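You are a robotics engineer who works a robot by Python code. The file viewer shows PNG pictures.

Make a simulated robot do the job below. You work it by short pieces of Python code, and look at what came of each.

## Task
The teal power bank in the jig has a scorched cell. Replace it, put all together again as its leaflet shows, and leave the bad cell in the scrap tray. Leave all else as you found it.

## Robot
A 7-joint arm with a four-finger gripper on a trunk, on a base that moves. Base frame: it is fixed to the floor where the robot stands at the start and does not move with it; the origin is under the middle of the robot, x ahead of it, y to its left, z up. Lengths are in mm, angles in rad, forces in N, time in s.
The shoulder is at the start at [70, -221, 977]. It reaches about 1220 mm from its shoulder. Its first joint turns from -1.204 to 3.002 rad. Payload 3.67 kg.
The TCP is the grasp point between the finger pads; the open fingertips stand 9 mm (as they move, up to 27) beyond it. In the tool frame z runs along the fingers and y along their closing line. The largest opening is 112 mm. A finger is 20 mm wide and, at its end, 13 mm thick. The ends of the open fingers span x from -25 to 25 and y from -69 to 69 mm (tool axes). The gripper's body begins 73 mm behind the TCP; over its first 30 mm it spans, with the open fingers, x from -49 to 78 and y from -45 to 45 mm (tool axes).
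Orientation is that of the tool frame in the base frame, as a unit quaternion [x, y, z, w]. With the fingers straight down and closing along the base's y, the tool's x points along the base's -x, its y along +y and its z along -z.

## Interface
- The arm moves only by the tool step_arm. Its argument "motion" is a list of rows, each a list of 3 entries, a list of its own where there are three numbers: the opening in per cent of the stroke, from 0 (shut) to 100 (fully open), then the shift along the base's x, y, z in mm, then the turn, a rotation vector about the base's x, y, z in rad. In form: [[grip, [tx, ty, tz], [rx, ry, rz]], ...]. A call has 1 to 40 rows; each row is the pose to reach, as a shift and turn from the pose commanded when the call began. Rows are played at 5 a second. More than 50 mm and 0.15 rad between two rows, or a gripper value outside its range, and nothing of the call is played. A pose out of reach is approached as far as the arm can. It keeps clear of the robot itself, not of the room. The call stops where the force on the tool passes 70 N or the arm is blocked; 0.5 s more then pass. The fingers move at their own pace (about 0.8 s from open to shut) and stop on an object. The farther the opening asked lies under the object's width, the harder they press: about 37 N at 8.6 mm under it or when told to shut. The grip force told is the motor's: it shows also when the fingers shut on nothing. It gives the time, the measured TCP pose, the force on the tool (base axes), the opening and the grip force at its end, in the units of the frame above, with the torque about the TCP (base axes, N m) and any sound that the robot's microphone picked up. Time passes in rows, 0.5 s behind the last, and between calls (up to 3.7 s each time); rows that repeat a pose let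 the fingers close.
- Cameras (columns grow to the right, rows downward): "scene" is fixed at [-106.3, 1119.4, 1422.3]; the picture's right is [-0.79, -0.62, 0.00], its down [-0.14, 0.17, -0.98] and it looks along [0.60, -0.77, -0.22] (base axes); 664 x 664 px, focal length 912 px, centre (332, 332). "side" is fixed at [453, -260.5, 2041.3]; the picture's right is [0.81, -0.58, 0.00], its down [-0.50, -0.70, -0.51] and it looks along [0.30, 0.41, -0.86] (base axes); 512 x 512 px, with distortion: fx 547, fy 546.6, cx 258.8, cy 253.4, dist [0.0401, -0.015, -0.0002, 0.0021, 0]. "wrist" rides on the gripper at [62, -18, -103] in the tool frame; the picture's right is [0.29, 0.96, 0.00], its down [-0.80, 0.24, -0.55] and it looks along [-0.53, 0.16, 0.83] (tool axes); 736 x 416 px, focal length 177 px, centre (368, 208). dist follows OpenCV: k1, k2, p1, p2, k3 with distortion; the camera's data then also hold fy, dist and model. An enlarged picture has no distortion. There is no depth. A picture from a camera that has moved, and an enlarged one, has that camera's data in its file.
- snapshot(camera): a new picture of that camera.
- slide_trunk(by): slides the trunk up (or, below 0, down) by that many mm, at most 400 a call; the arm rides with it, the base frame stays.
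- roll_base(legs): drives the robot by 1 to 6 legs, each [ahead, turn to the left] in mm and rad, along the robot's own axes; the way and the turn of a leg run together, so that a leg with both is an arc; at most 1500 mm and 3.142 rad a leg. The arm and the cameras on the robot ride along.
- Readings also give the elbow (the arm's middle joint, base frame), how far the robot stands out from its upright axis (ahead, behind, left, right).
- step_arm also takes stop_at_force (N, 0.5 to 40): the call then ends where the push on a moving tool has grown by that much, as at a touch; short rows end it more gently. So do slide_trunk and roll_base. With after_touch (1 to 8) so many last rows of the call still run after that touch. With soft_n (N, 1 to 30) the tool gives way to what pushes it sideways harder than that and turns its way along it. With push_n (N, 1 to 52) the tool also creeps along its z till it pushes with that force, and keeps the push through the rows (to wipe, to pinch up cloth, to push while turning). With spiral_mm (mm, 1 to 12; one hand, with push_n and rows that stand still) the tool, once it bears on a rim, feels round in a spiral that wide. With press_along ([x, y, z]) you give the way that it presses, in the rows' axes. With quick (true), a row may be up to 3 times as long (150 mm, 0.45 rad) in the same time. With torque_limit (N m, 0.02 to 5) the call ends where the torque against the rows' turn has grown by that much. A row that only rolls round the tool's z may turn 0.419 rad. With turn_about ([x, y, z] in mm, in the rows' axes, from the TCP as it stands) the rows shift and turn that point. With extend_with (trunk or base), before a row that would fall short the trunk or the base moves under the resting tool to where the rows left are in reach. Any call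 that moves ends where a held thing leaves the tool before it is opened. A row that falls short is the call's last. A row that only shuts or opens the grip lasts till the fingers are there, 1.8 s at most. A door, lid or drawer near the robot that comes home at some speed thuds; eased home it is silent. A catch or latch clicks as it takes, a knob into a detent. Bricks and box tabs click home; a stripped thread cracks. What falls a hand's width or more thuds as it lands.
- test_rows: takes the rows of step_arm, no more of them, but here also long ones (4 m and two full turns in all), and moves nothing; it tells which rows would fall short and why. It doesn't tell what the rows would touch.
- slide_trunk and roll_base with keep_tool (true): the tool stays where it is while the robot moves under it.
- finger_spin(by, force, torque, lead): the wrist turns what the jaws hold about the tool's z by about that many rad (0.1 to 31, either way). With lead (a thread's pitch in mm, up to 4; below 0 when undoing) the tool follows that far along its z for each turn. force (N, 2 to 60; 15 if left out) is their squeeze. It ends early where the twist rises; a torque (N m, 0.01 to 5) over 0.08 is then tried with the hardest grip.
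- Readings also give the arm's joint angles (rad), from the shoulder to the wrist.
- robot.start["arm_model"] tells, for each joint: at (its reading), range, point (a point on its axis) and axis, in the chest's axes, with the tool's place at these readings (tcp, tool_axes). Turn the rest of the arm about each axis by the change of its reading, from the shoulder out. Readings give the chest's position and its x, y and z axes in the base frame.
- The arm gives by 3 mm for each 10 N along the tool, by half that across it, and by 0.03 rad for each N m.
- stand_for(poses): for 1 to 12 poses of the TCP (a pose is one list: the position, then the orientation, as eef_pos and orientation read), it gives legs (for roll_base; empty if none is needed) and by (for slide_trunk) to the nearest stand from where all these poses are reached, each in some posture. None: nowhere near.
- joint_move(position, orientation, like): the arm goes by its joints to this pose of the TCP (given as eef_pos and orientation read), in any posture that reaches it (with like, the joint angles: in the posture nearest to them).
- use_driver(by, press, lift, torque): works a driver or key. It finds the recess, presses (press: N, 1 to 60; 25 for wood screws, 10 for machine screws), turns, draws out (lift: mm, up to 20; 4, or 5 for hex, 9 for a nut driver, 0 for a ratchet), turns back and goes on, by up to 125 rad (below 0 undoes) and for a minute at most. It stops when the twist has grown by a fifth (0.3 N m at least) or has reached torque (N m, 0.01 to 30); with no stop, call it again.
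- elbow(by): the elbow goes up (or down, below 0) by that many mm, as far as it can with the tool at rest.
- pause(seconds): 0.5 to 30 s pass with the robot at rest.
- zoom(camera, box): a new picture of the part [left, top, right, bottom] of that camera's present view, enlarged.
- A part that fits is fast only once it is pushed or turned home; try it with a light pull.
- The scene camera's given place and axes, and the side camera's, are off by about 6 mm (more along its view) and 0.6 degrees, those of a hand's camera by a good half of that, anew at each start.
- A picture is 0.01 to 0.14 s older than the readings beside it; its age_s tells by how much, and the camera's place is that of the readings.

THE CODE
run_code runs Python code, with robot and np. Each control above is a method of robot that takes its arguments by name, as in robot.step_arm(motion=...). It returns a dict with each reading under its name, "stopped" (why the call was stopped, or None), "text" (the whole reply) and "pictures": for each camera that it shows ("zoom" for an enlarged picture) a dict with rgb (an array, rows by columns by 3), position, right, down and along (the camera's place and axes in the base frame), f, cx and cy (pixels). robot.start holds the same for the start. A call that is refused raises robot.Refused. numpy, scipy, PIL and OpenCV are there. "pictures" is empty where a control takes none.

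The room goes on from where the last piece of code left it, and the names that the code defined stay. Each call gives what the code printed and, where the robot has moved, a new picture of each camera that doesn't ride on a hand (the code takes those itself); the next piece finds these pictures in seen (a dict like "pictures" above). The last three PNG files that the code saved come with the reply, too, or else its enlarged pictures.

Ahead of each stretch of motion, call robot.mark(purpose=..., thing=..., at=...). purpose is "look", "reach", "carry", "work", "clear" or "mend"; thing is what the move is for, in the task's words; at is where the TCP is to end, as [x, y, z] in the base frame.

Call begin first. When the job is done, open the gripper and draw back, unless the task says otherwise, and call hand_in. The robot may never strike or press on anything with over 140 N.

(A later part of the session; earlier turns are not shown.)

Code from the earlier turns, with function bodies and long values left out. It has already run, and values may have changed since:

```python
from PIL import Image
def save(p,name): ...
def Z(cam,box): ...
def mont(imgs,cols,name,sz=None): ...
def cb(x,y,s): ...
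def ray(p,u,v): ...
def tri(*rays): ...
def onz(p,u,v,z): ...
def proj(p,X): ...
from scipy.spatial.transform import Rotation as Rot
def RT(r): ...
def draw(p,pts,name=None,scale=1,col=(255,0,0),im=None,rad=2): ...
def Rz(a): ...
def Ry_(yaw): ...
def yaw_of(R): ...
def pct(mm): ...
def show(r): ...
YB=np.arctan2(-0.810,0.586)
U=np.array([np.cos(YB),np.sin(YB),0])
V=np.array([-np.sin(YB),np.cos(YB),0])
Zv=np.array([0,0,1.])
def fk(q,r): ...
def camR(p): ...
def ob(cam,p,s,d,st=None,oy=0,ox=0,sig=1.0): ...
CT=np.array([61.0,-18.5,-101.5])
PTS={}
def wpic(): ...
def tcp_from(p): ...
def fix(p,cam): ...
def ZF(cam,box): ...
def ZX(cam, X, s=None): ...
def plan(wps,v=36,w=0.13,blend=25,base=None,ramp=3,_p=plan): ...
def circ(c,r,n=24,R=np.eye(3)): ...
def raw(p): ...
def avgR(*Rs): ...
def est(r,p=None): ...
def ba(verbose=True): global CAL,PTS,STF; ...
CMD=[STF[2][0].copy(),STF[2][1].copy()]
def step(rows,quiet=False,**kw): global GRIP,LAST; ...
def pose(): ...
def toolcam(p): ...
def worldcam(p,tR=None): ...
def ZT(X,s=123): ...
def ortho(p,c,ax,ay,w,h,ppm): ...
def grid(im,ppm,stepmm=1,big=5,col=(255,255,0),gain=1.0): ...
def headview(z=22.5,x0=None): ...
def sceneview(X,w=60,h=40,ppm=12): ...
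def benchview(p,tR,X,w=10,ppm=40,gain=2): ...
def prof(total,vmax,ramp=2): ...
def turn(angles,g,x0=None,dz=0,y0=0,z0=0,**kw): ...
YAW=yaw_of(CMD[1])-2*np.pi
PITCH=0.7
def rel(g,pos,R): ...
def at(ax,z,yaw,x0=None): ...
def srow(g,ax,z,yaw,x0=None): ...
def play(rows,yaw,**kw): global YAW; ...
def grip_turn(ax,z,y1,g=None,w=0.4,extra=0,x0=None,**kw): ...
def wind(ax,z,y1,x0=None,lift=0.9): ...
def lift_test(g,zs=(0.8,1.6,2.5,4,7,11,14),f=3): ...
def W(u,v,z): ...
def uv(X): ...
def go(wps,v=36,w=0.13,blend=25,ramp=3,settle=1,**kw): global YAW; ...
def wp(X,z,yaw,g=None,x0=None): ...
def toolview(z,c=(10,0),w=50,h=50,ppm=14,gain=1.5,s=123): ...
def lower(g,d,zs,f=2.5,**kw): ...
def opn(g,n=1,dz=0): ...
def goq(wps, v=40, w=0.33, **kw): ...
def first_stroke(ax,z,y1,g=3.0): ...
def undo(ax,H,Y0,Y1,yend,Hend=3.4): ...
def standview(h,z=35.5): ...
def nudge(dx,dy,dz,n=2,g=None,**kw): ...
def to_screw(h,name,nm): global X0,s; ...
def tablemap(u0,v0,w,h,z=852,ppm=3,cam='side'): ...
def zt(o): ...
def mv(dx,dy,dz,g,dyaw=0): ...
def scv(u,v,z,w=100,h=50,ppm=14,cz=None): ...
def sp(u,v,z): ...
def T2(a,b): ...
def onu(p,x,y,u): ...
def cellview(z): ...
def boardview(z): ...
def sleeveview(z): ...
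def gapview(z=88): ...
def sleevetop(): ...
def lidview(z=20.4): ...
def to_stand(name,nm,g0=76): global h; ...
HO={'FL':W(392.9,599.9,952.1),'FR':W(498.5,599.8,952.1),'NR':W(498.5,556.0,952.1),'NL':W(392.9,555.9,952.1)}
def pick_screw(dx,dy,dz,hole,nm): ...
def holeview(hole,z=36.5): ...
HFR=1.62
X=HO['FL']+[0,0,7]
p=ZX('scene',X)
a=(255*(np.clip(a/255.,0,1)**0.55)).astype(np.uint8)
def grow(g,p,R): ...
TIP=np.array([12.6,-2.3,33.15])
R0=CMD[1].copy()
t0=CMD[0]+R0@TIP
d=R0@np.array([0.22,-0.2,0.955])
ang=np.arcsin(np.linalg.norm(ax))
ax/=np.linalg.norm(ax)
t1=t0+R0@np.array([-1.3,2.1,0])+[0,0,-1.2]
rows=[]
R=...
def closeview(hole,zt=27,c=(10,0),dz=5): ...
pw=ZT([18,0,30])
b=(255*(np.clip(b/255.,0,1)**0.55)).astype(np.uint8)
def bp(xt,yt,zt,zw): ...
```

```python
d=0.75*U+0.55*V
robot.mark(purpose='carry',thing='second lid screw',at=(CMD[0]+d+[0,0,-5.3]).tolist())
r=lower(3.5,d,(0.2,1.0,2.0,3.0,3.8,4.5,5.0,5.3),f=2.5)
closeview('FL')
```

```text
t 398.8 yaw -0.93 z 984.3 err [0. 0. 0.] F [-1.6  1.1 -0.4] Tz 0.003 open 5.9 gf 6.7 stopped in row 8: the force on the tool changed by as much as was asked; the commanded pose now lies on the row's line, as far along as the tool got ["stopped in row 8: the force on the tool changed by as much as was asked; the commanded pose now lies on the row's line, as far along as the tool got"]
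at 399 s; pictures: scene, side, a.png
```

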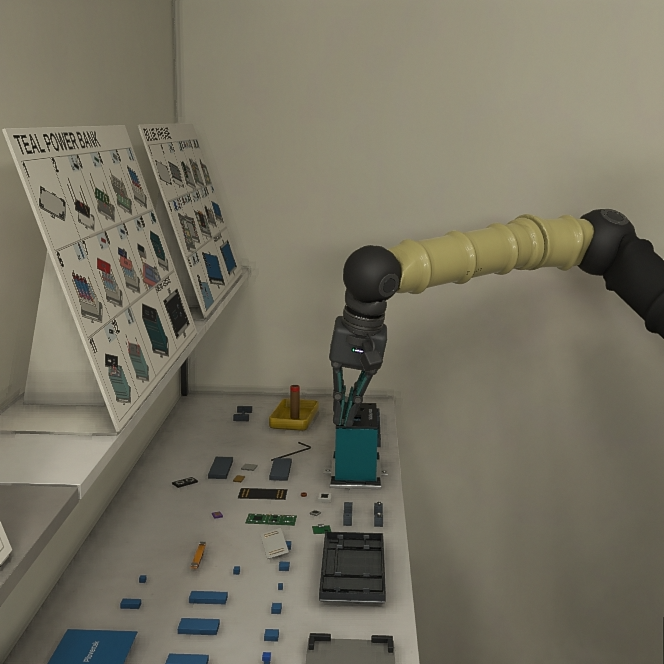

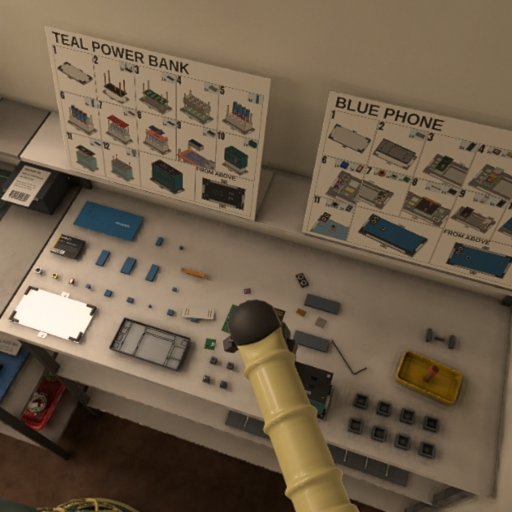

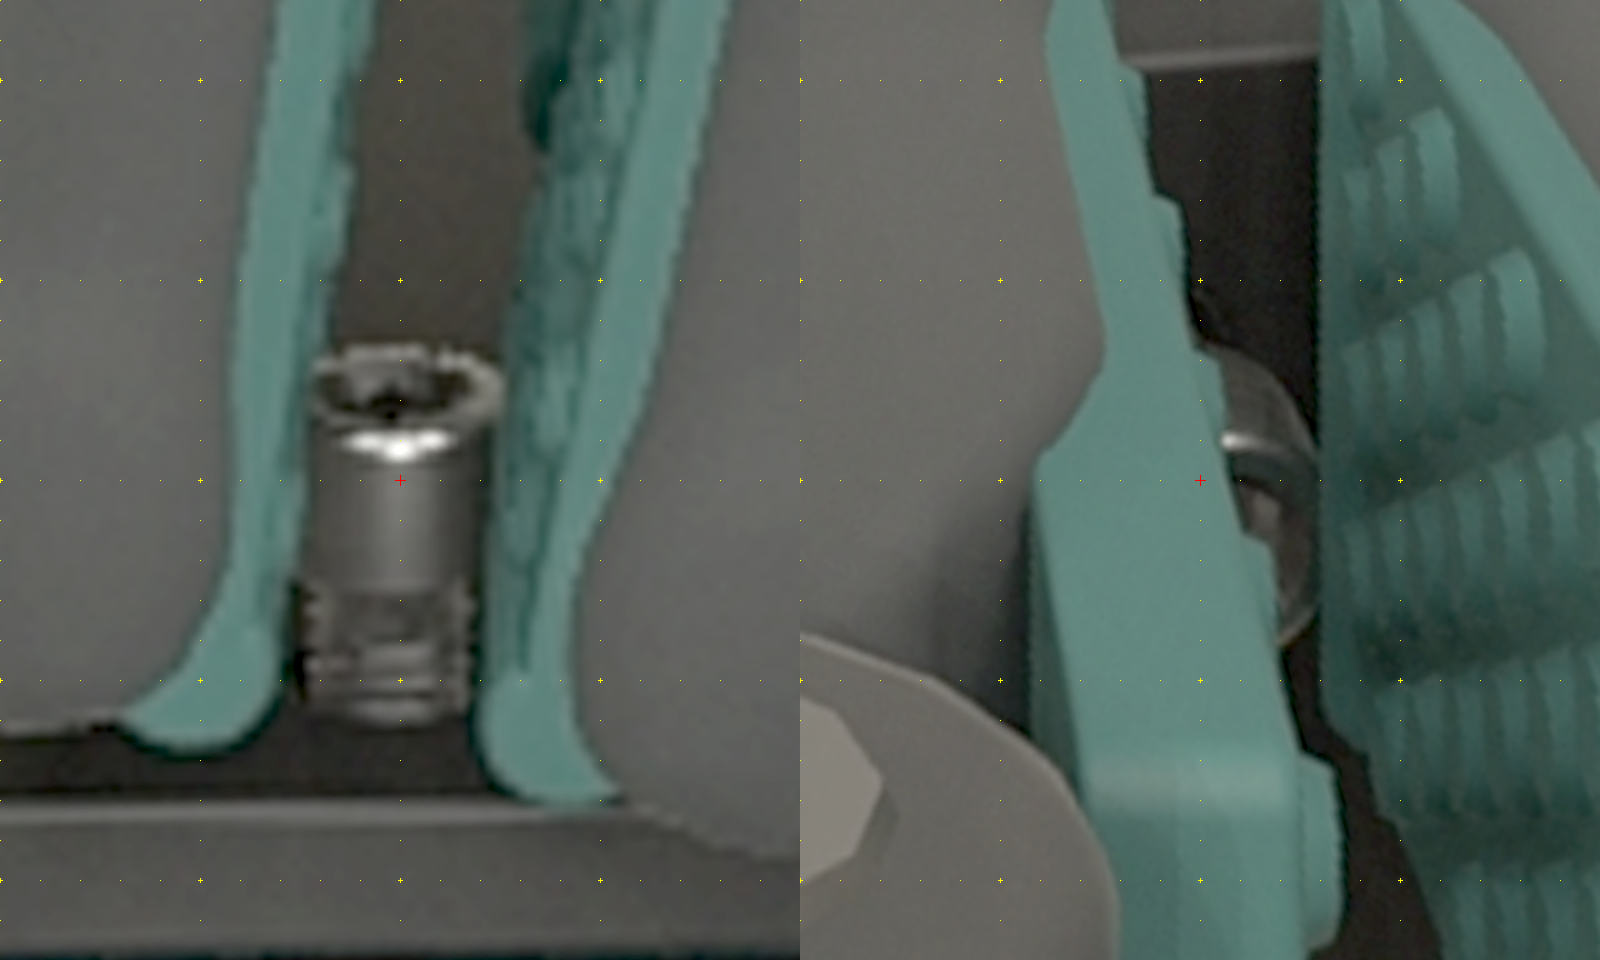

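```python
HC=np.array([10.6,-0.4,24.5]);R0=CMD[1].copy();c0=CMD[0]+R0@HC;print(uv(c0))
rows=[]
for a in np.r_[0,prof(-1.1,0.14)]:
    R=Rot.from_rotvec([0,0,a]).as_matrix()@R0;c=c0+[0,0,-0.45+a*PITCH/2/np.pi]
    rows.append(grow(3.5,c-R@HC,R))
robot.mark(purpose='work',thing='far left lid screw',at=(c-R@HC).tolist())
r=play(rows,YAW-1.1)
closeview('FL')
```

```text
[391.73 598.91 958.54]
t 400.8 yaw -1.55 z 986.0 err [0. 0. 0.] F [-0.3  0.  -0.3] Tz 0.017 open 3.9 gf 0.0 stopped in row 8: the held thing left the tool; the commanded pose is now the measured one ['stopped in row 8: the held thing left the tool; the commanded pose is now the measured one']
at 401 s; pictures: scene, side, a.png
```

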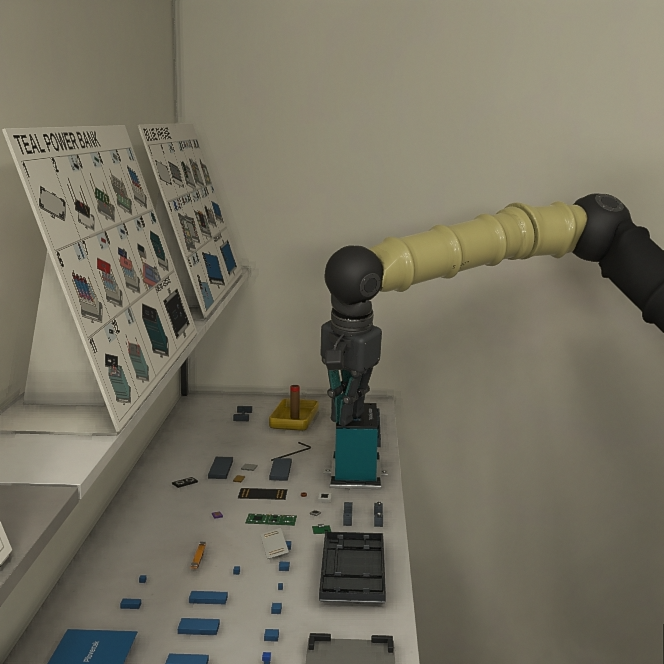

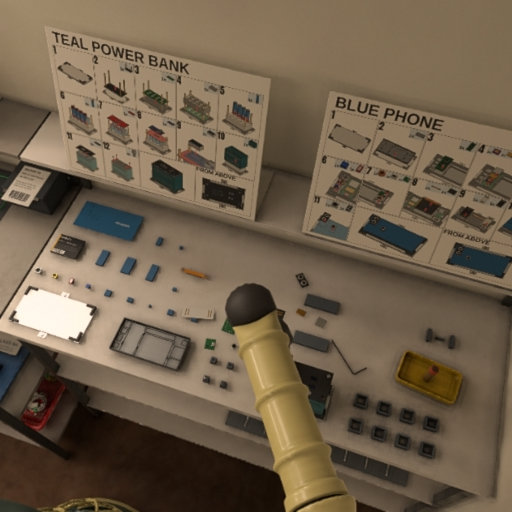

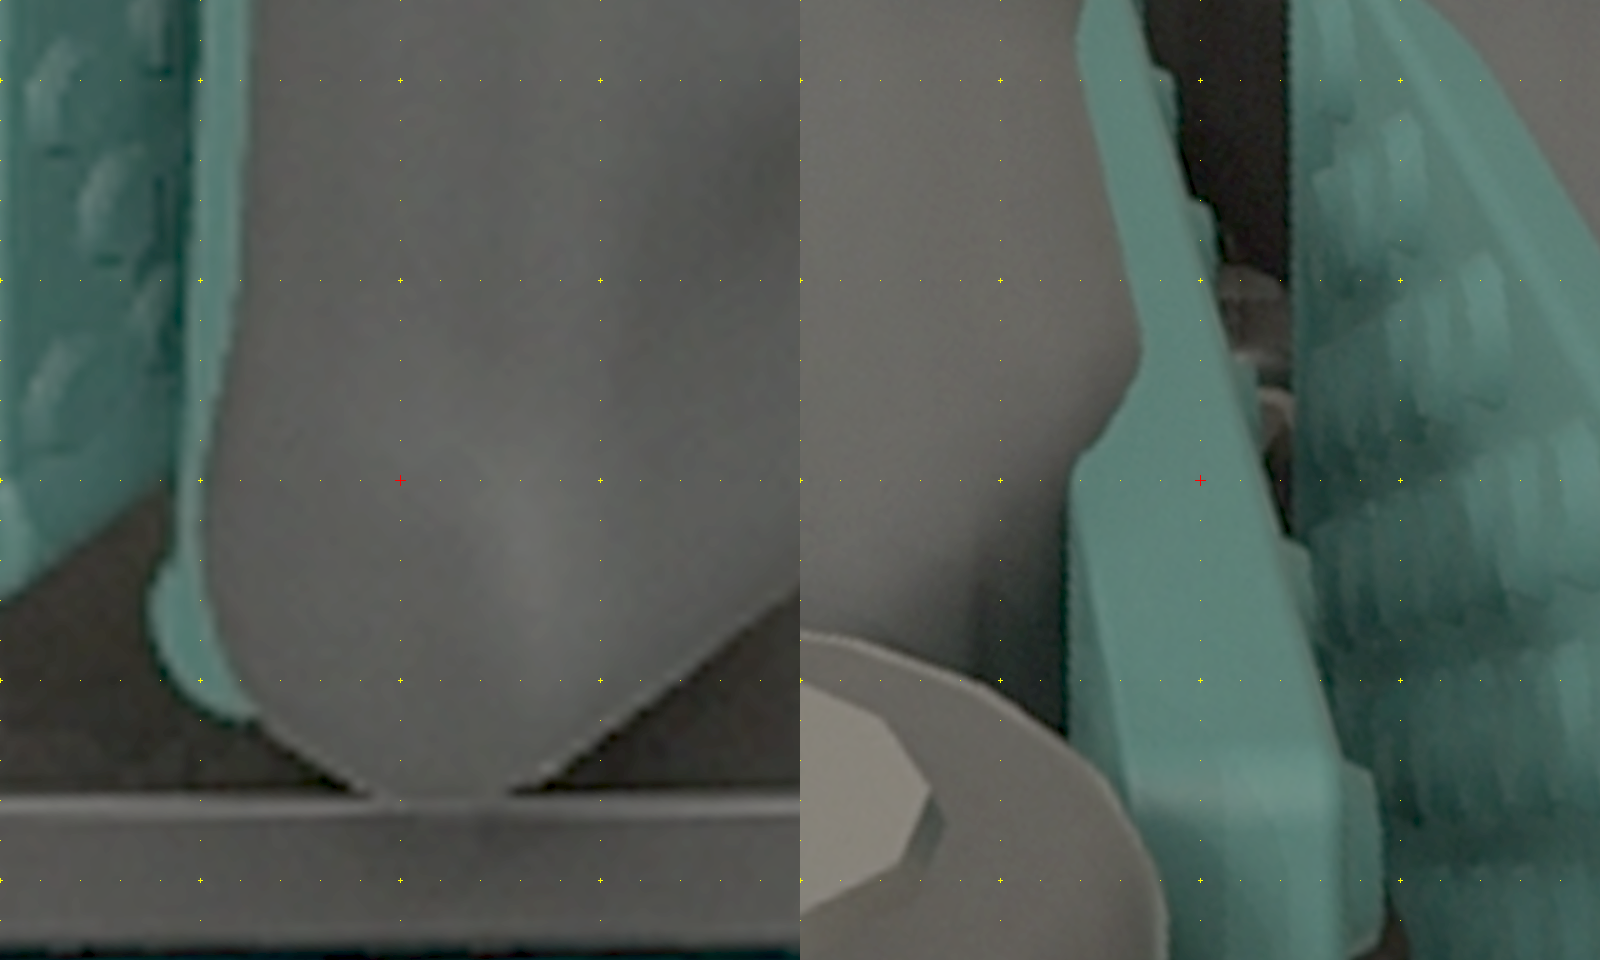

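```python
AX=W(392.9,599.9,0)
p1,R1=at(AX,982.4,YB);R0=CMD[1].copy();HC=np.array([10,0,24.])
c0=CMD[0]+R0@HC;c1=p1+R1@HC;rv=Rot.from_matrix(R1@R0.T).as_rotvec();print(np.linalg.norm(rv),uv(c0),uv(c1))
robot.mark(purpose='mend',thing='far left lid screw',at=p1.tolist())
rows=[grow(14,CMD[0]+[0,0,0.5],R0)]
S=prof(1,0.2)
for i,s in enumerate(S):
    R=Rot.from_rotvec(rv*s).as_matrix()@R0;c=c0+(c1-c0)*s+[0,0,1.5*np.sin(np.pi*(i+1)/len(S))]
    rows.append(grow(14,c-R@HC,R))
rows.append(grow(11,p1,R1))
r=play(rows,YB)
mont([headview(22.8),sceneview(PTS['sFL'],40,30,16)],2,'a.png')
```

```text
0.6675188887156397 [392.97 598.39 960.94] [392.9 599.9 958.4]
t 403.6 yaw -0.94 z 982.4 err [ 1.4  -0.2  -1.75] F [-0.1 -0.4  0.7] Tz -0.043 open 10.9 gf 0.0
at 404 s; pictures: scene, side, a.png
```

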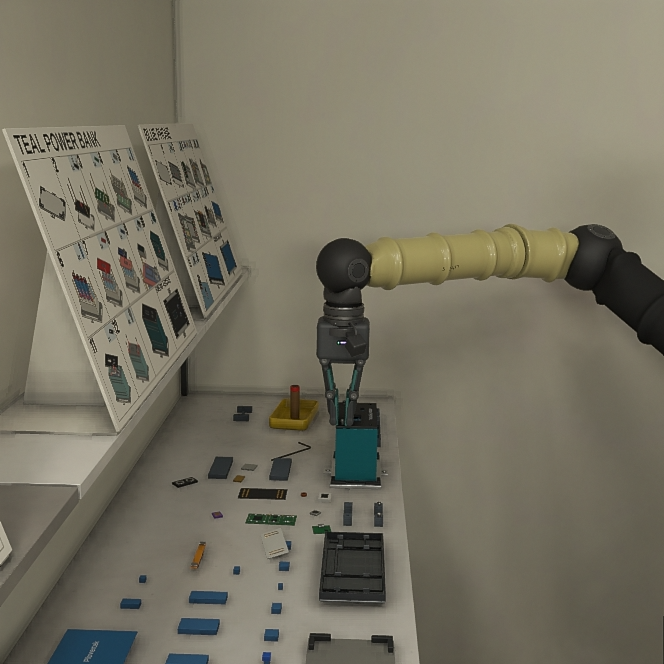

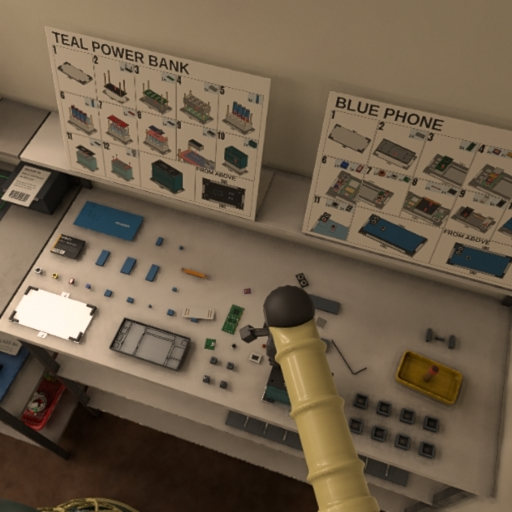

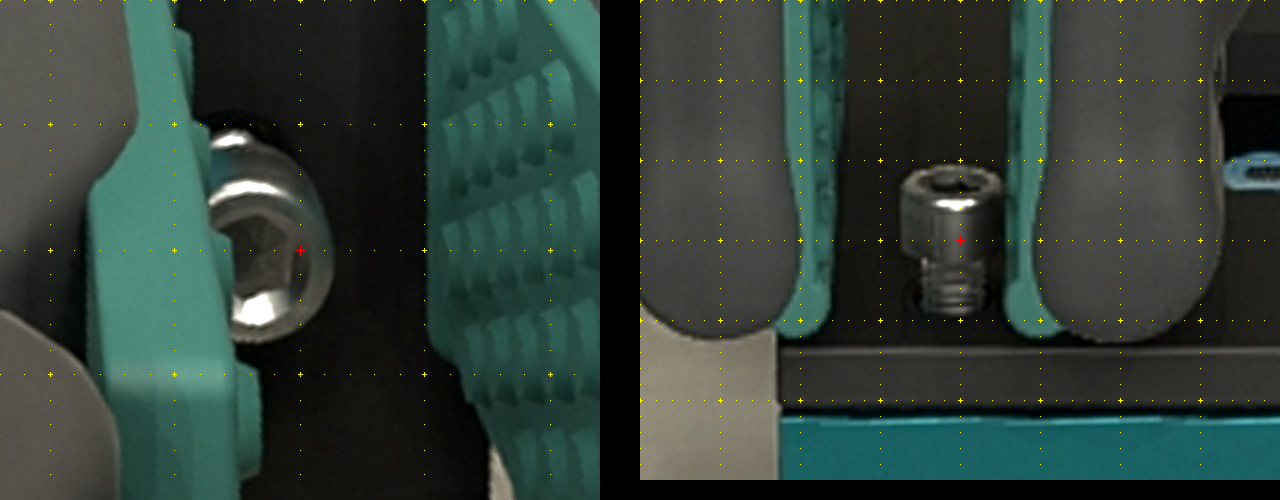

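```python
AX=W(392.6,598.5,0);H=3.4
robot.mark(purpose='work',thing='far left lid screw',at=at(AX,978.8,-4.09)[0].tolist())
def stroke(ax,z,y1,g=3.5,extra=0,w=0.4,**kw):
    global H
    y0=YAW;r=grip_turn(ax,z,y1,g=g,extra=extra,w=w,**kw);H+=(YAW-y0)*PITCH/2/np.pi;return r
def ok(r): return r['opening']>=5 and not r['stopped'] and np.abs(r['contact_force']).max()<8
r=stroke(AX,982.6,-5.05,extra=-0.3)
if ok(r):
    wind(AX,978.9+H,0.65)
    mont([headview(22.5),sceneview(PTS['sFL'],40,30,16)],2,'a.png')
print(H)
```

```text
t 407.0 yaw -5.05 z 981.8 err [ 1.31  0.01 -0.28] F [-0.7 -2.2  0.6] Tz 0.019 open 6.0 gf 6.9  
t 411.2 yaw 0.65 z 981.8 err [ 0.24 -0.57 -0.74] F [0.4 0.1 0.1] Tz -0.002 open 10.0 gf 0.1  
2.942612611678481
at 411 s; pictures: scene, side, a.png
```

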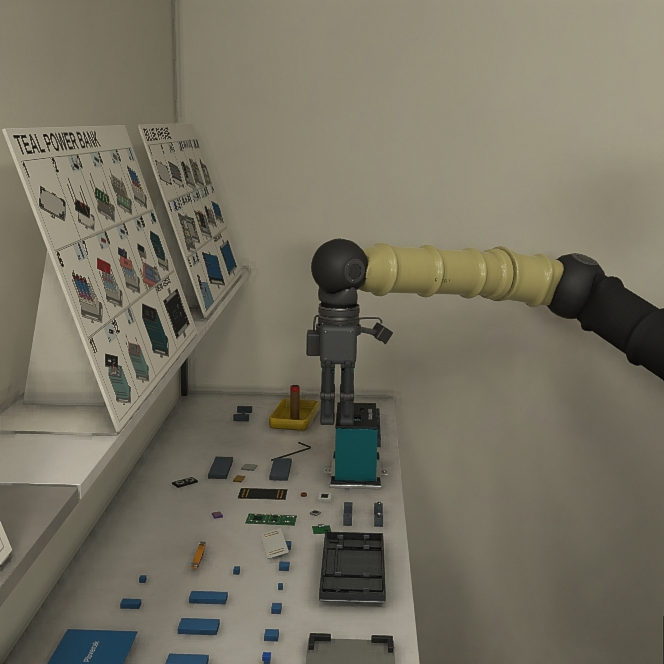

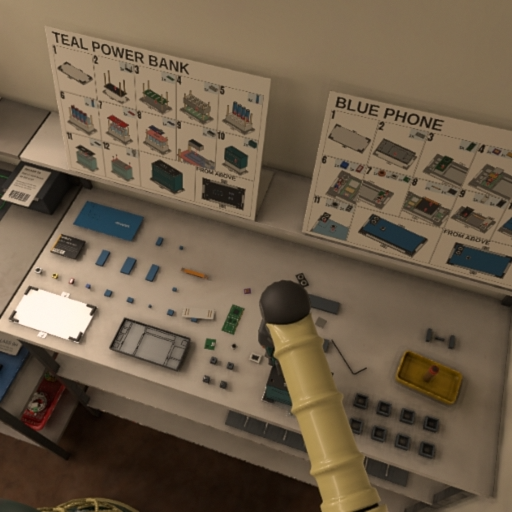

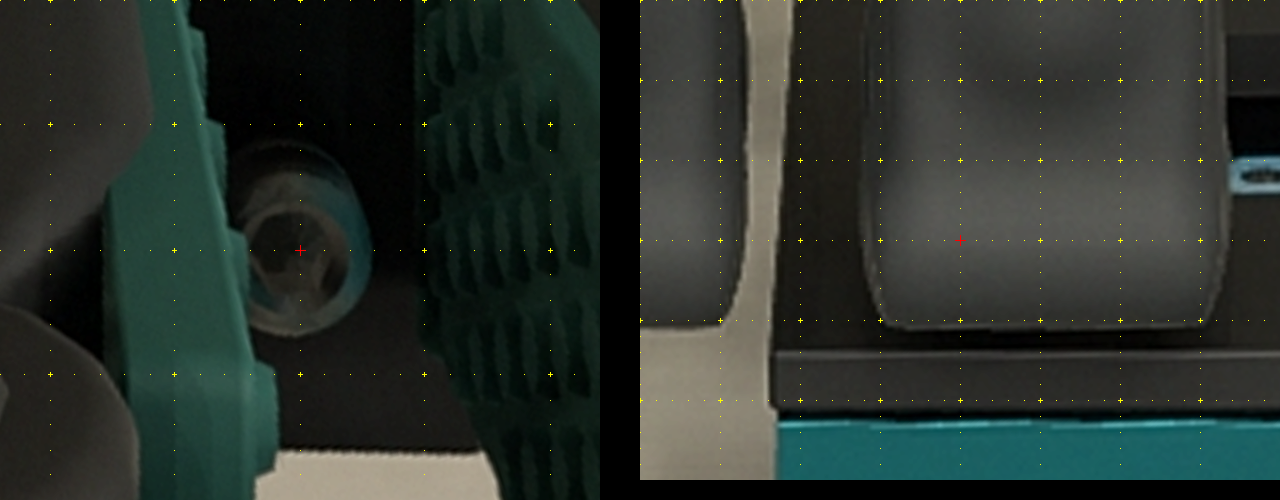

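```python
AX=W(392.6,598.8,0)
r=stroke(AX,978.8+H,-5.05)
for y1 in (-5.05,-5.05,-4.09):
    if not ok(r): break
    wind(AX,978.8+H,0.65);r=stroke(AX,978.8+H,y1)
print(H)
mont([headview(22.5),sceneview(PTS['sFL'],40,30,16)],2,'a.png')
```

```text
t 415.7 yaw -5.05 z 981.1 err [ 1.07 -1.08 -0.29] F [-2.2 -1.8  1. ] Tz 0.005 open 6.2 gf 34.7  
t 419.9 yaw 0.65 z 981.1 err [ 0.34 -0.31 -1.08] F [-0.3  0.1  0.5] Tz 0.003 open 10.0 gf 0.1  
t 424.3 yaw -5.05 z 980.5 err [ 0.41 -0.39 -0.97] F [-0.9 -0.6  2.2] Tz 0.017 open 6.1 gf 7.3  
t 428.6 yaw 0.65 z 980.5 err [0.92 1.08 0.29] F [-0.6 -0.8  0. ] Tz -0.013 open 10.1 gf 0.2  
t 433.0 yaw -5.05 z 979.8 err [ 0.2  -0.09  0.66] F [ 1.1 -0.2  0.9] Tz 0.039 open 6.0 gf 34.3  
t 437.2 yaw 0.65 z 979.8 err [ 0.64 -0.34 -1.04] F [-1.3 -0.5 -0.5] Tz -0.006 open 9.9 gf 0.0  
t 441.1 yaw -4.09 z 979.3 err [ 0.63  0.53 -1.37] F [-2.  -0.3  0.2] Tz -0.002 open 6.7 gf 35.1  
0.509451841689585
at 441 s; pictures: scene, side, a.png
```

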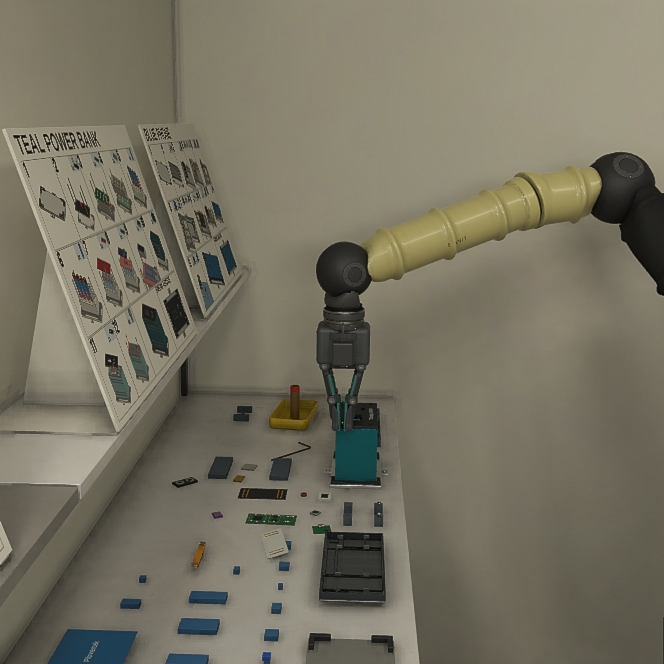

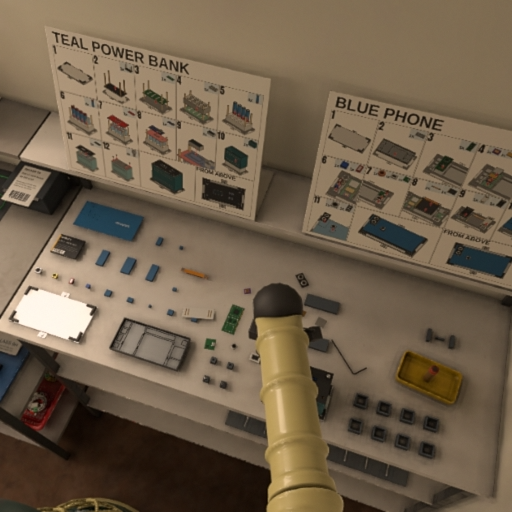

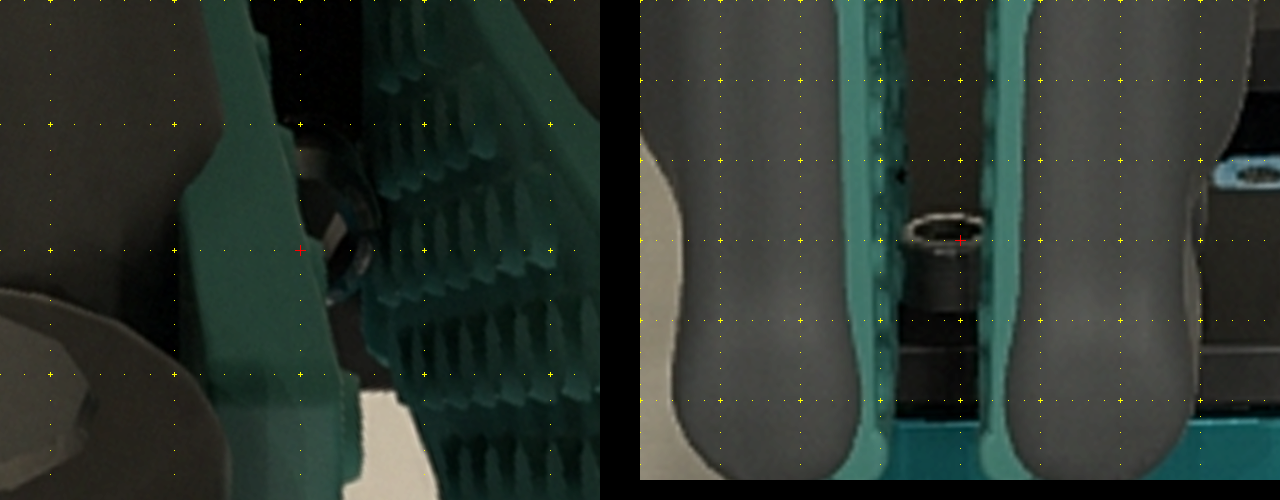

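```python
A=prof(-0.96,0.4)
r=play([srow(3.5,AX,979.3+a*PITCH/2/np.pi,YAW+a) for a in A],-5.05,quick=True);H-=0.107
wind(AX,979.1,0.65)
def tighten(ax,z,y1,g=2.0,tl=0.16,w=0.3,dz=-0.4):
    y0=YAW
    r=play([srow(g,ax,z,YAW)]*2,YAW)
    if r['opening']<5: return r
    A=prof(y1-YAW,w)
    return play([srow(g,ax,z+dz*a/A[-1],YAW+a) for a in A],y1,quick=True,torque_limit=tl)
r=tighten(AX,979.1,-5.05)
print(r['text'])
mont([headview(22.5),sceneview(PTS['sFL'],40,30,16)],2,'a.png')
```

```text
t 442.5 yaw -5.05 z 979.2 err [ 0.83  0.43 -0.74] F [ 1.  -1.8  0.3] Tz 0.025 open 6.7 gf 35.4  
t 446.7 yaw 0.65 z 979.1 err [ 0.18 -0.13 -0.45] F [0.  0.6 1. ] Tz -0.025 open 10.1 gf 0.0  
t 447.5 yaw 0.65 z 979.1 err [ 0.5  -0.49 -0.29] F [-0.5 -0.6  0.6] Tz -0.022 open 5.5 gf 35.9  
t 453.3 yaw -5.05 z 978.7 err [ 1.54 -0.47  0.35] F [ 1.6 -0.7  3.1] Tz 0.093 open 6.3 gf 36.0  
clock: 453.3
eef_pos: [719.8, 41.6, 978.6]
orientation: [-0.578, 0.816, 0.003, 0.002]
contact_force: [1.6, -0.7, 3.1]
ft_torque: [0.06, 0.0, 0.11]
opening: 6.3
gripper_force: 36.0
joint angles: [2.454, 0.199, 0.805, 1.642, 2.491, 1.171, 2.8]
elbow: [416.1, -298.9, 1355.8]
joints allow a turn about the tool's z of: [0.349, -6.109]
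trunk travel left (down, up): [-424.0, 416.0]
robot x, y, heading: [-0.4, -1.6, 0.004]
stands out: [784.0, 280.0, 300.0, 387.0]
chest position: [0.9, -0.8, 976.0]
chest axes: [[1.0, 0.0, 0.0], [0.0, 1.0, 0.0003], [0.0, -0.0003, 1.0]]
at 453 s; pictures: scene, side, a.png
```

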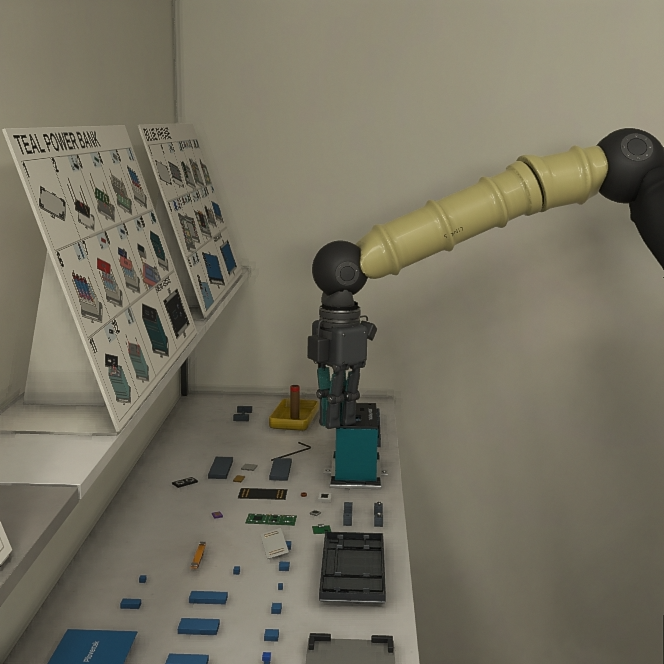

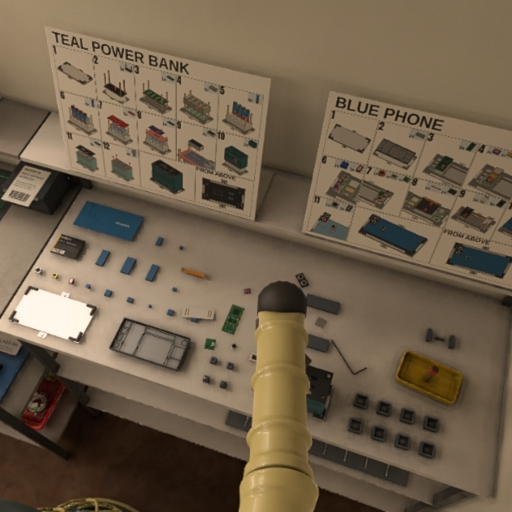

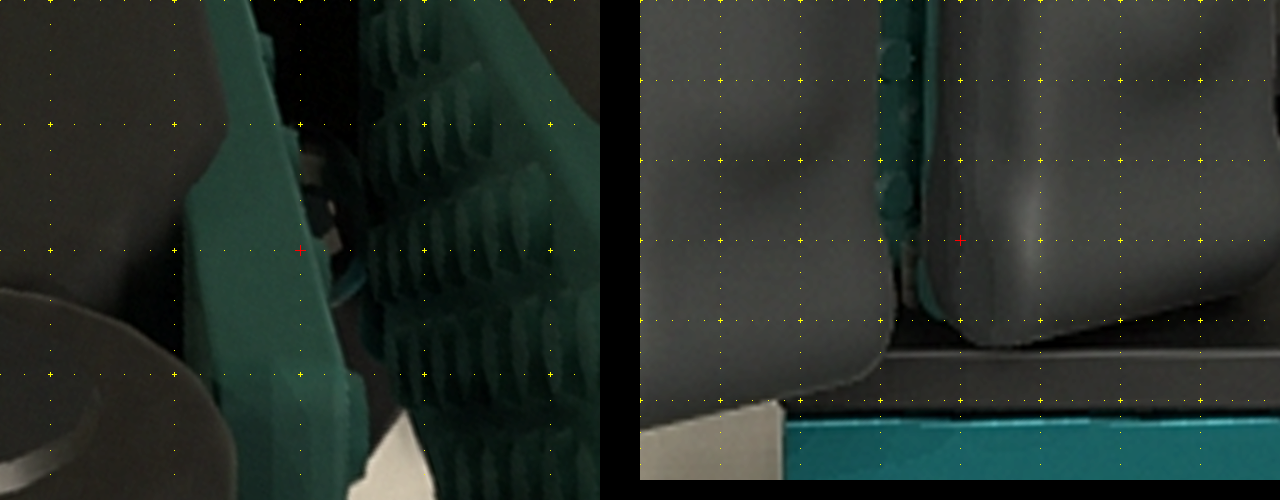

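```python
def bright(z=22.5):
    p=ZT([10,0,z]);b=ortho(p,[10,0,z],[0,1,0],[-1,0,0],12,12,40);return (255*(np.clip(b/255.,0,1)**0.5)).astype(np.uint8)
wind(AX,979.0,-3.04)
i0=bright()
r=play([srow(1.0,AX,978.9,YAW)]*2,YAW)
A=prof(-4.09-YAW,0.14)
r=play([srow(1.0,AX,978.8,YAW+a) for a in A],-4.09,torque_limit=0.2)
i1=bright()
mont([i0,i1,sceneview(PTS['sFL'],40,30,16)],3,'a.png')
```

```text
t 455.7 yaw -3.04 z 979.0 err [ 0.86 -0.13  0.15] F [-0.1 -0.6 -0.7] Tz 0.026 open 9.7 gf 0.0  
t 456.5 yaw -3.04 z 978.9 err [ 1.13 -0.34  0.12] F [ 2.5 -1.5  0. ] Tz 0.007 open 6.4 gf 36.1  
t 459.1 yaw -4.09 z 978.8 err [ 1.4  -0.07  0.21] F [ 0.  -0.6  2.8] Tz 0.113 open 6.4 gf 36.3
at 459 s; pictures: scene, side, a.png
```

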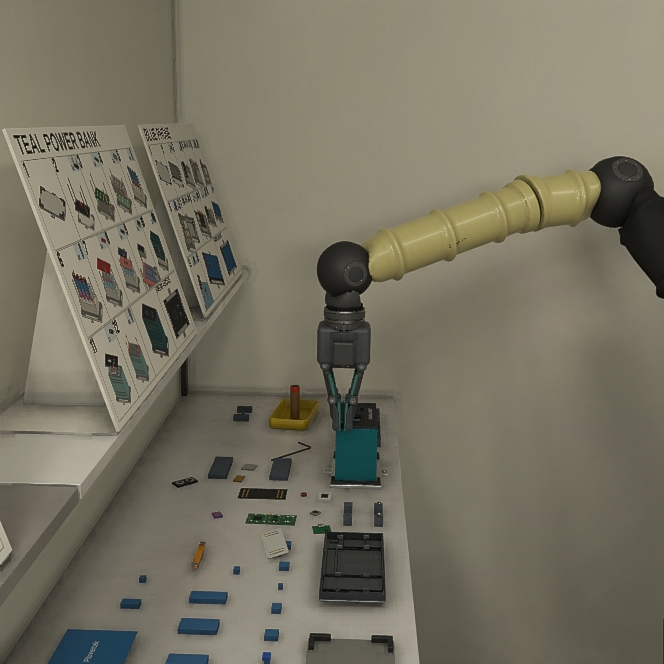

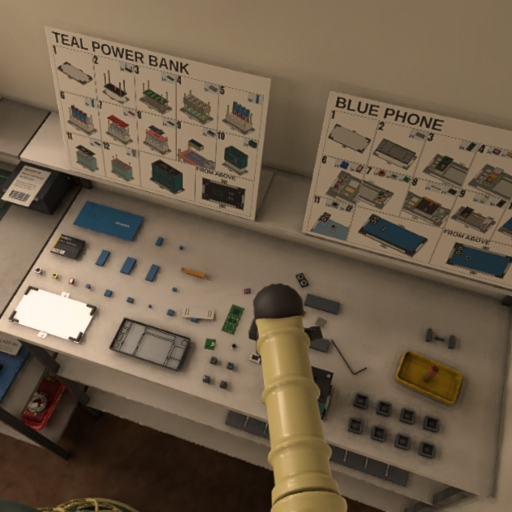

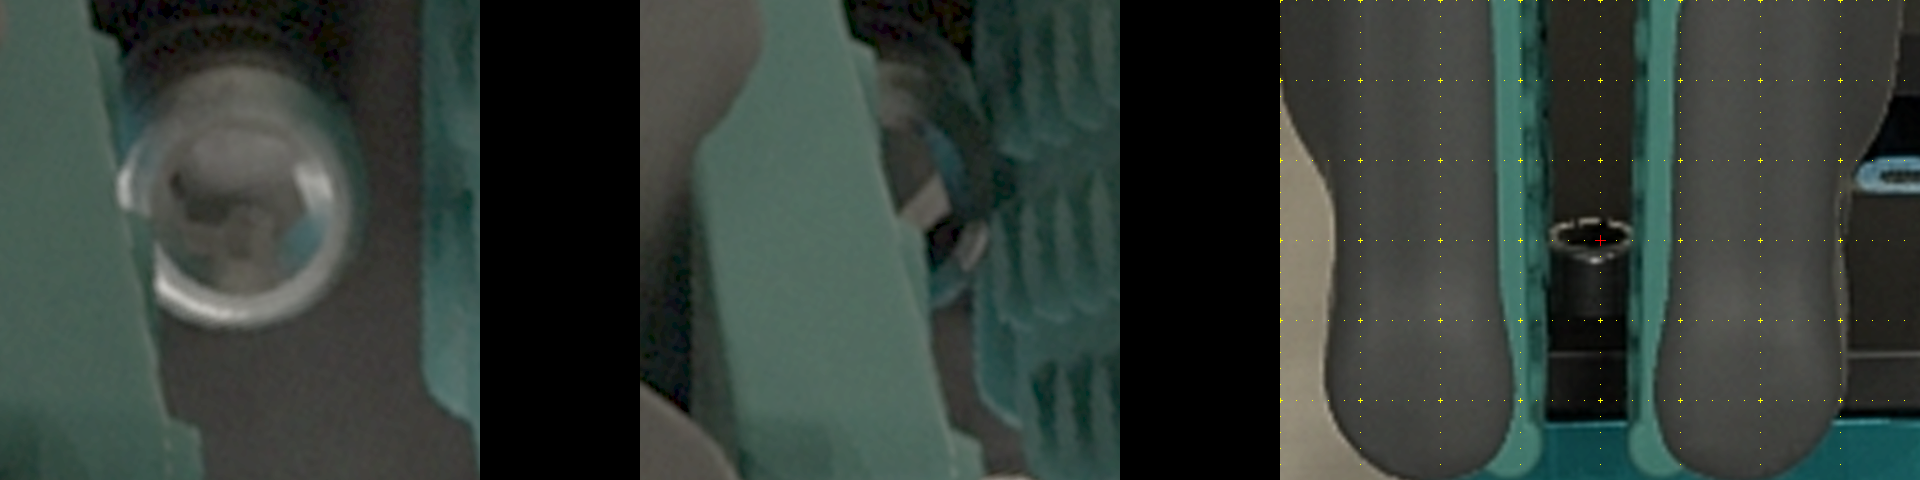

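```python
robot.mark(purpose='clear',thing='far left lid screw',at=(CMD[0]+[0,0,12]).tolist())
play([mv(0,0,0,14),mv(0,0,1,14)],YAW)
H=HFR;AXL=AX.copy();AX=W(498.8,599.3,0)
robot.mark(purpose='reach',thing='far right lid screw',at=at(AX,978.7+H,0.65)[0].tolist())
r=goq([(AXL,994,-3.7,14),(AX,995,0.45,14),(AX,983,0.65,12)],blend=8,w=0.36,settle=1)
mont([headview(25),sceneview(PTS['sFR'],40,30,16),sceneview(PTS['sFL'],40,30,16)],3,'a.png')
Image.fromarray(tablemap(445,578,140,90,952.1,9)).save('b.png')
```

```text
t 460.1 yaw -4.09 z 979.8 err [ 1.62  0.58 -0.81] F [0.5 0.  1.4] Tz -0.004 open 13.6 gf 0.0  
t 463.8 yaw 0.65 z 983.0 err [ 2.28 -0.24 -0.72] F [ 0.1 -0.1 -0.1] Tz 0.029 open 12.1 gf 0.0
at 464 s; pictures: scene, side, a.png, b.png
```

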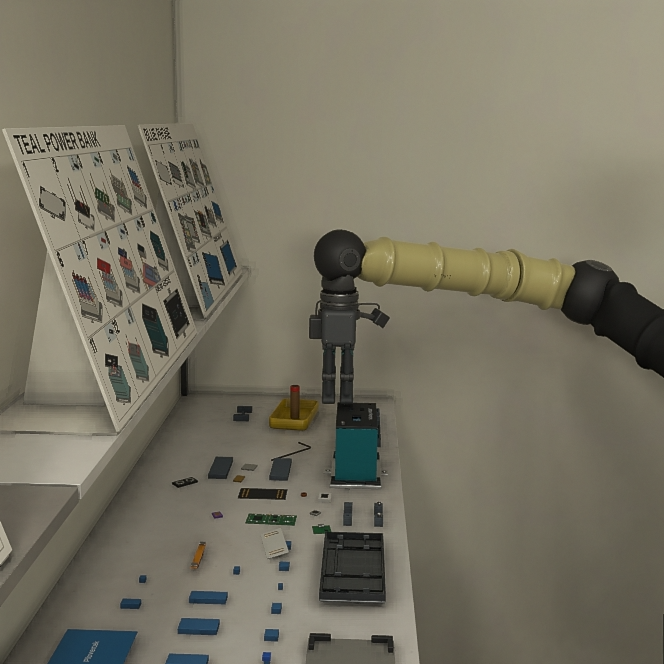

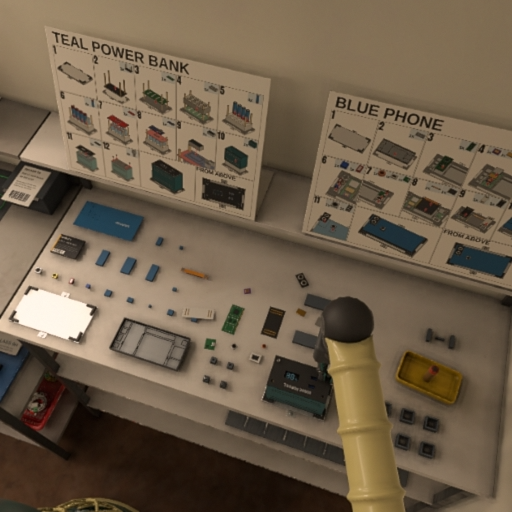

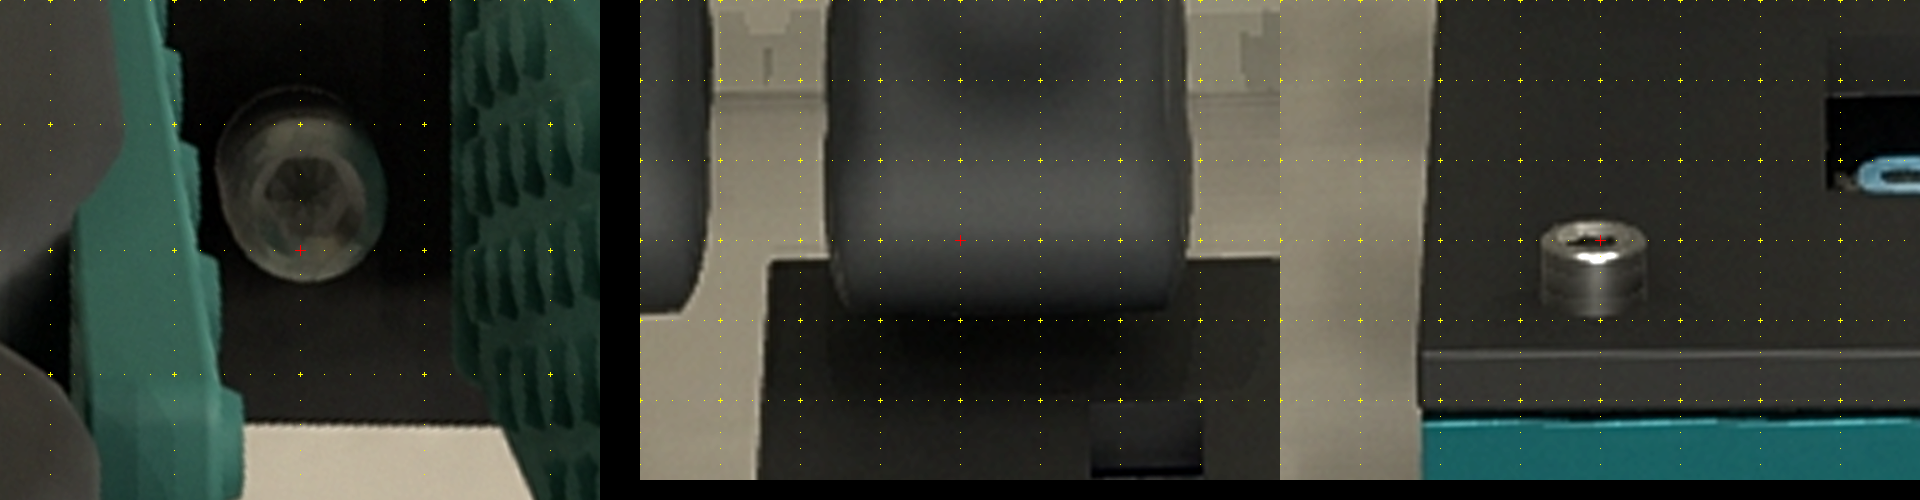

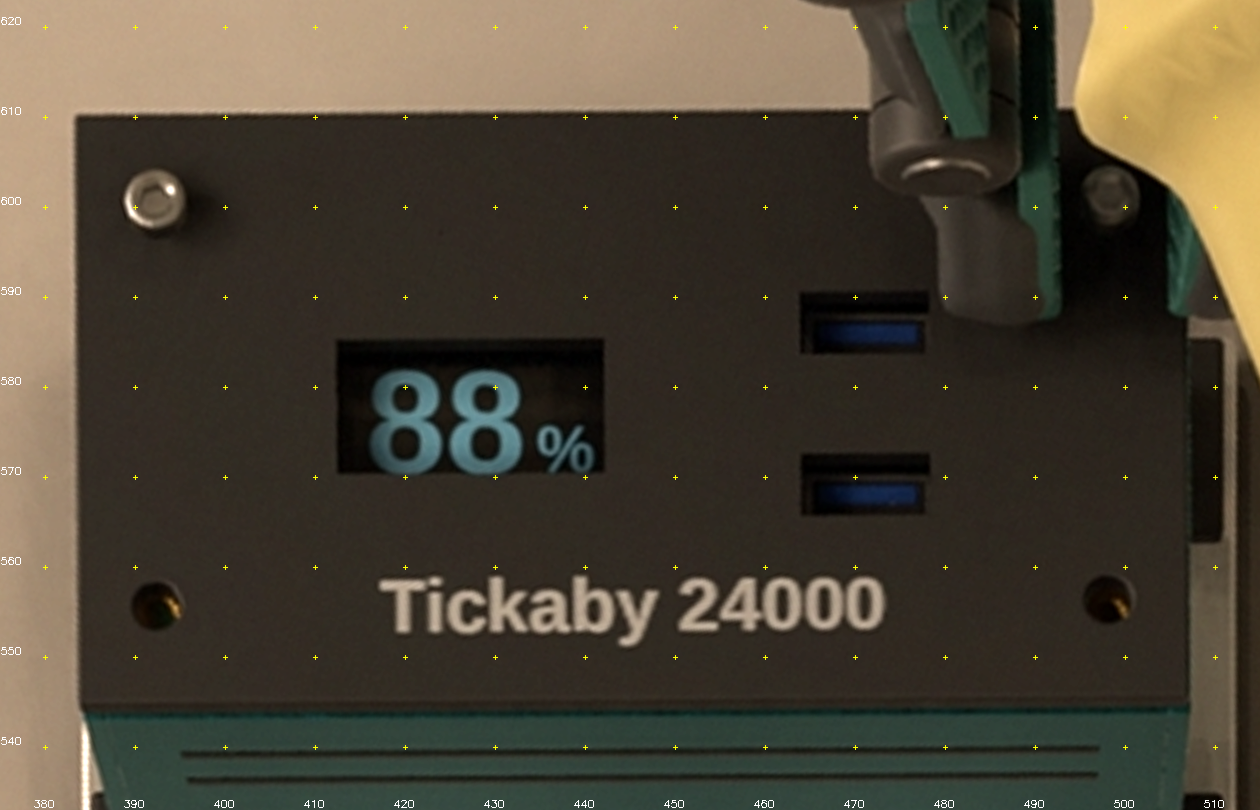

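```python
AX=W(498.8,597.9,0)
robot.mark(purpose='work',thing='far right lid screw',at=at(AX,978.8,-5.05)[0].tolist())
play([srow(10,AX,981.3,YAW)],YAW) if False else None
A=prof(-5.7,0.4);z=981.0
r=play([srow(9,AX,z+0.3,YAW),srow(3.5,AX,z,YAW),srow(3.5,AX,z,YAW)]+[srow(3.5,AX,z+a*PITCH/2/np.pi,YAW+a) for a in A],-5.05,quick=True);H-=0.635
if ok(r):
    AX=W(498.8,598.3,0)
    wind(AX,979.1+H,0.65)
mont([headview(22.5),sceneview(PTS['sFR'],40,30,16)],2,'a.png');print(H)
```

```text
t 468.4 yaw -5.05 z 980.4 err [ 0.72 -0.8   0.1 ] F [3.9 0.7 0.6] Tz -0.004 open 6.8 gf 34.5  
t 473.3 yaw 0.65 z 980.1 err [ 1.26  1.57 -1.16] F [0.9 0.  0.5] Tz -0.015 open 10.2 gf 0.1  
0.9850000000000001
at 473 s; pictures: scene, side, a.png
```

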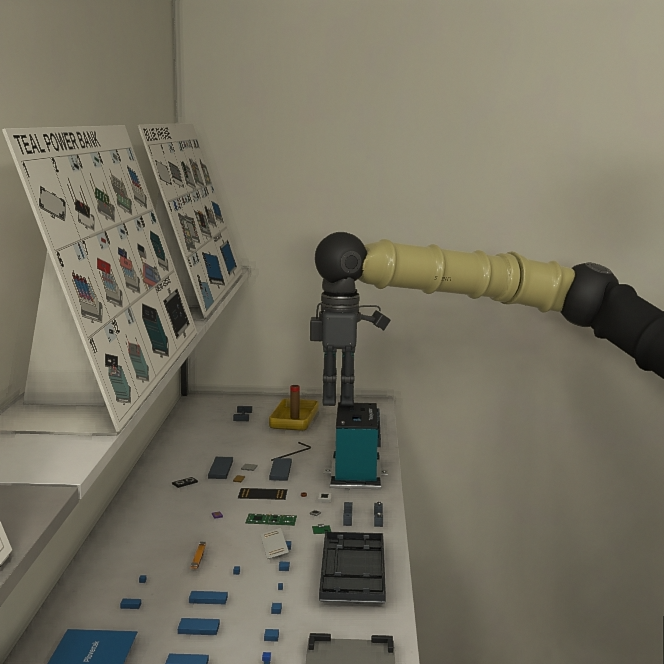

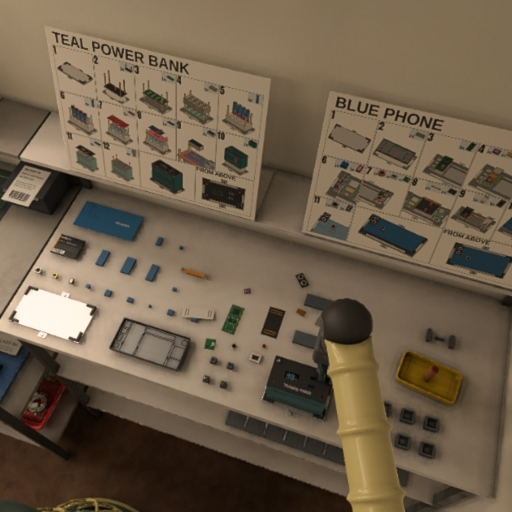

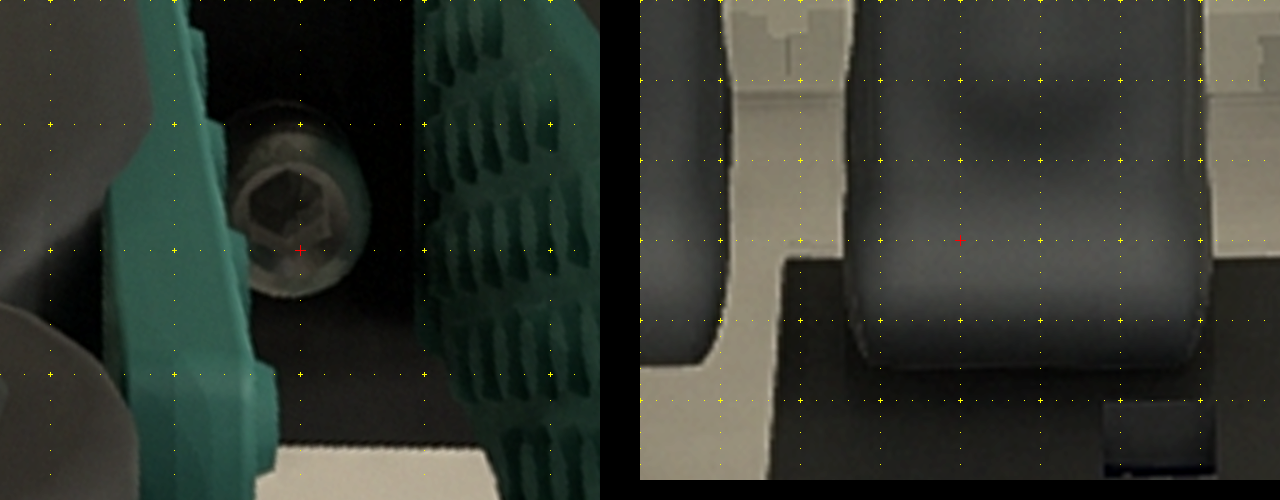

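```python
AX=W(498.6,598.2,0)
r=stroke(AX,980.2,-5.05)
if ok(r):
    wind(AX,979.8,0.65)
    mont([headview(22.5),sceneview(PTS['sFR'],40,30,16)],2,'b.png')
    r=tighten(AX,979.6,-5.05,dz=-0.6)
mont([headview(22.5),sceneview(PTS['sFR'],40,30,16)],2,'a.png');print(H)
```

```text
t 477.8 yaw -5.05 z 979.6 err [ 0.97  0.13 -0.5 ] F [2.3 1.2 1.6] Tz -0.018 open 6.3 gf 6.9  
t 482.2 yaw 0.65 z 979.8 err [-0.68  0.11 -1.53] F [-0.5  0.6 -0.1] Tz -0.012 open 10.1 gf 0.0  
t 483.0 yaw 0.65 z 979.6 err [-0.62 -0.19 -1.51] F [ 2.9 -1.3  0.3] Tz 0.012 open 6.7 gf 36.3  
t 488.7 yaw -5.05 z 979.0 err [ 0.86 -0.14 -0.04] F [ 0.4 -0.2  1.1] Tz 0.046 open 6.7 gf 35.8  
0.3499717770633377
at 489 s; pictures: scene, side, b.png, a.png
```

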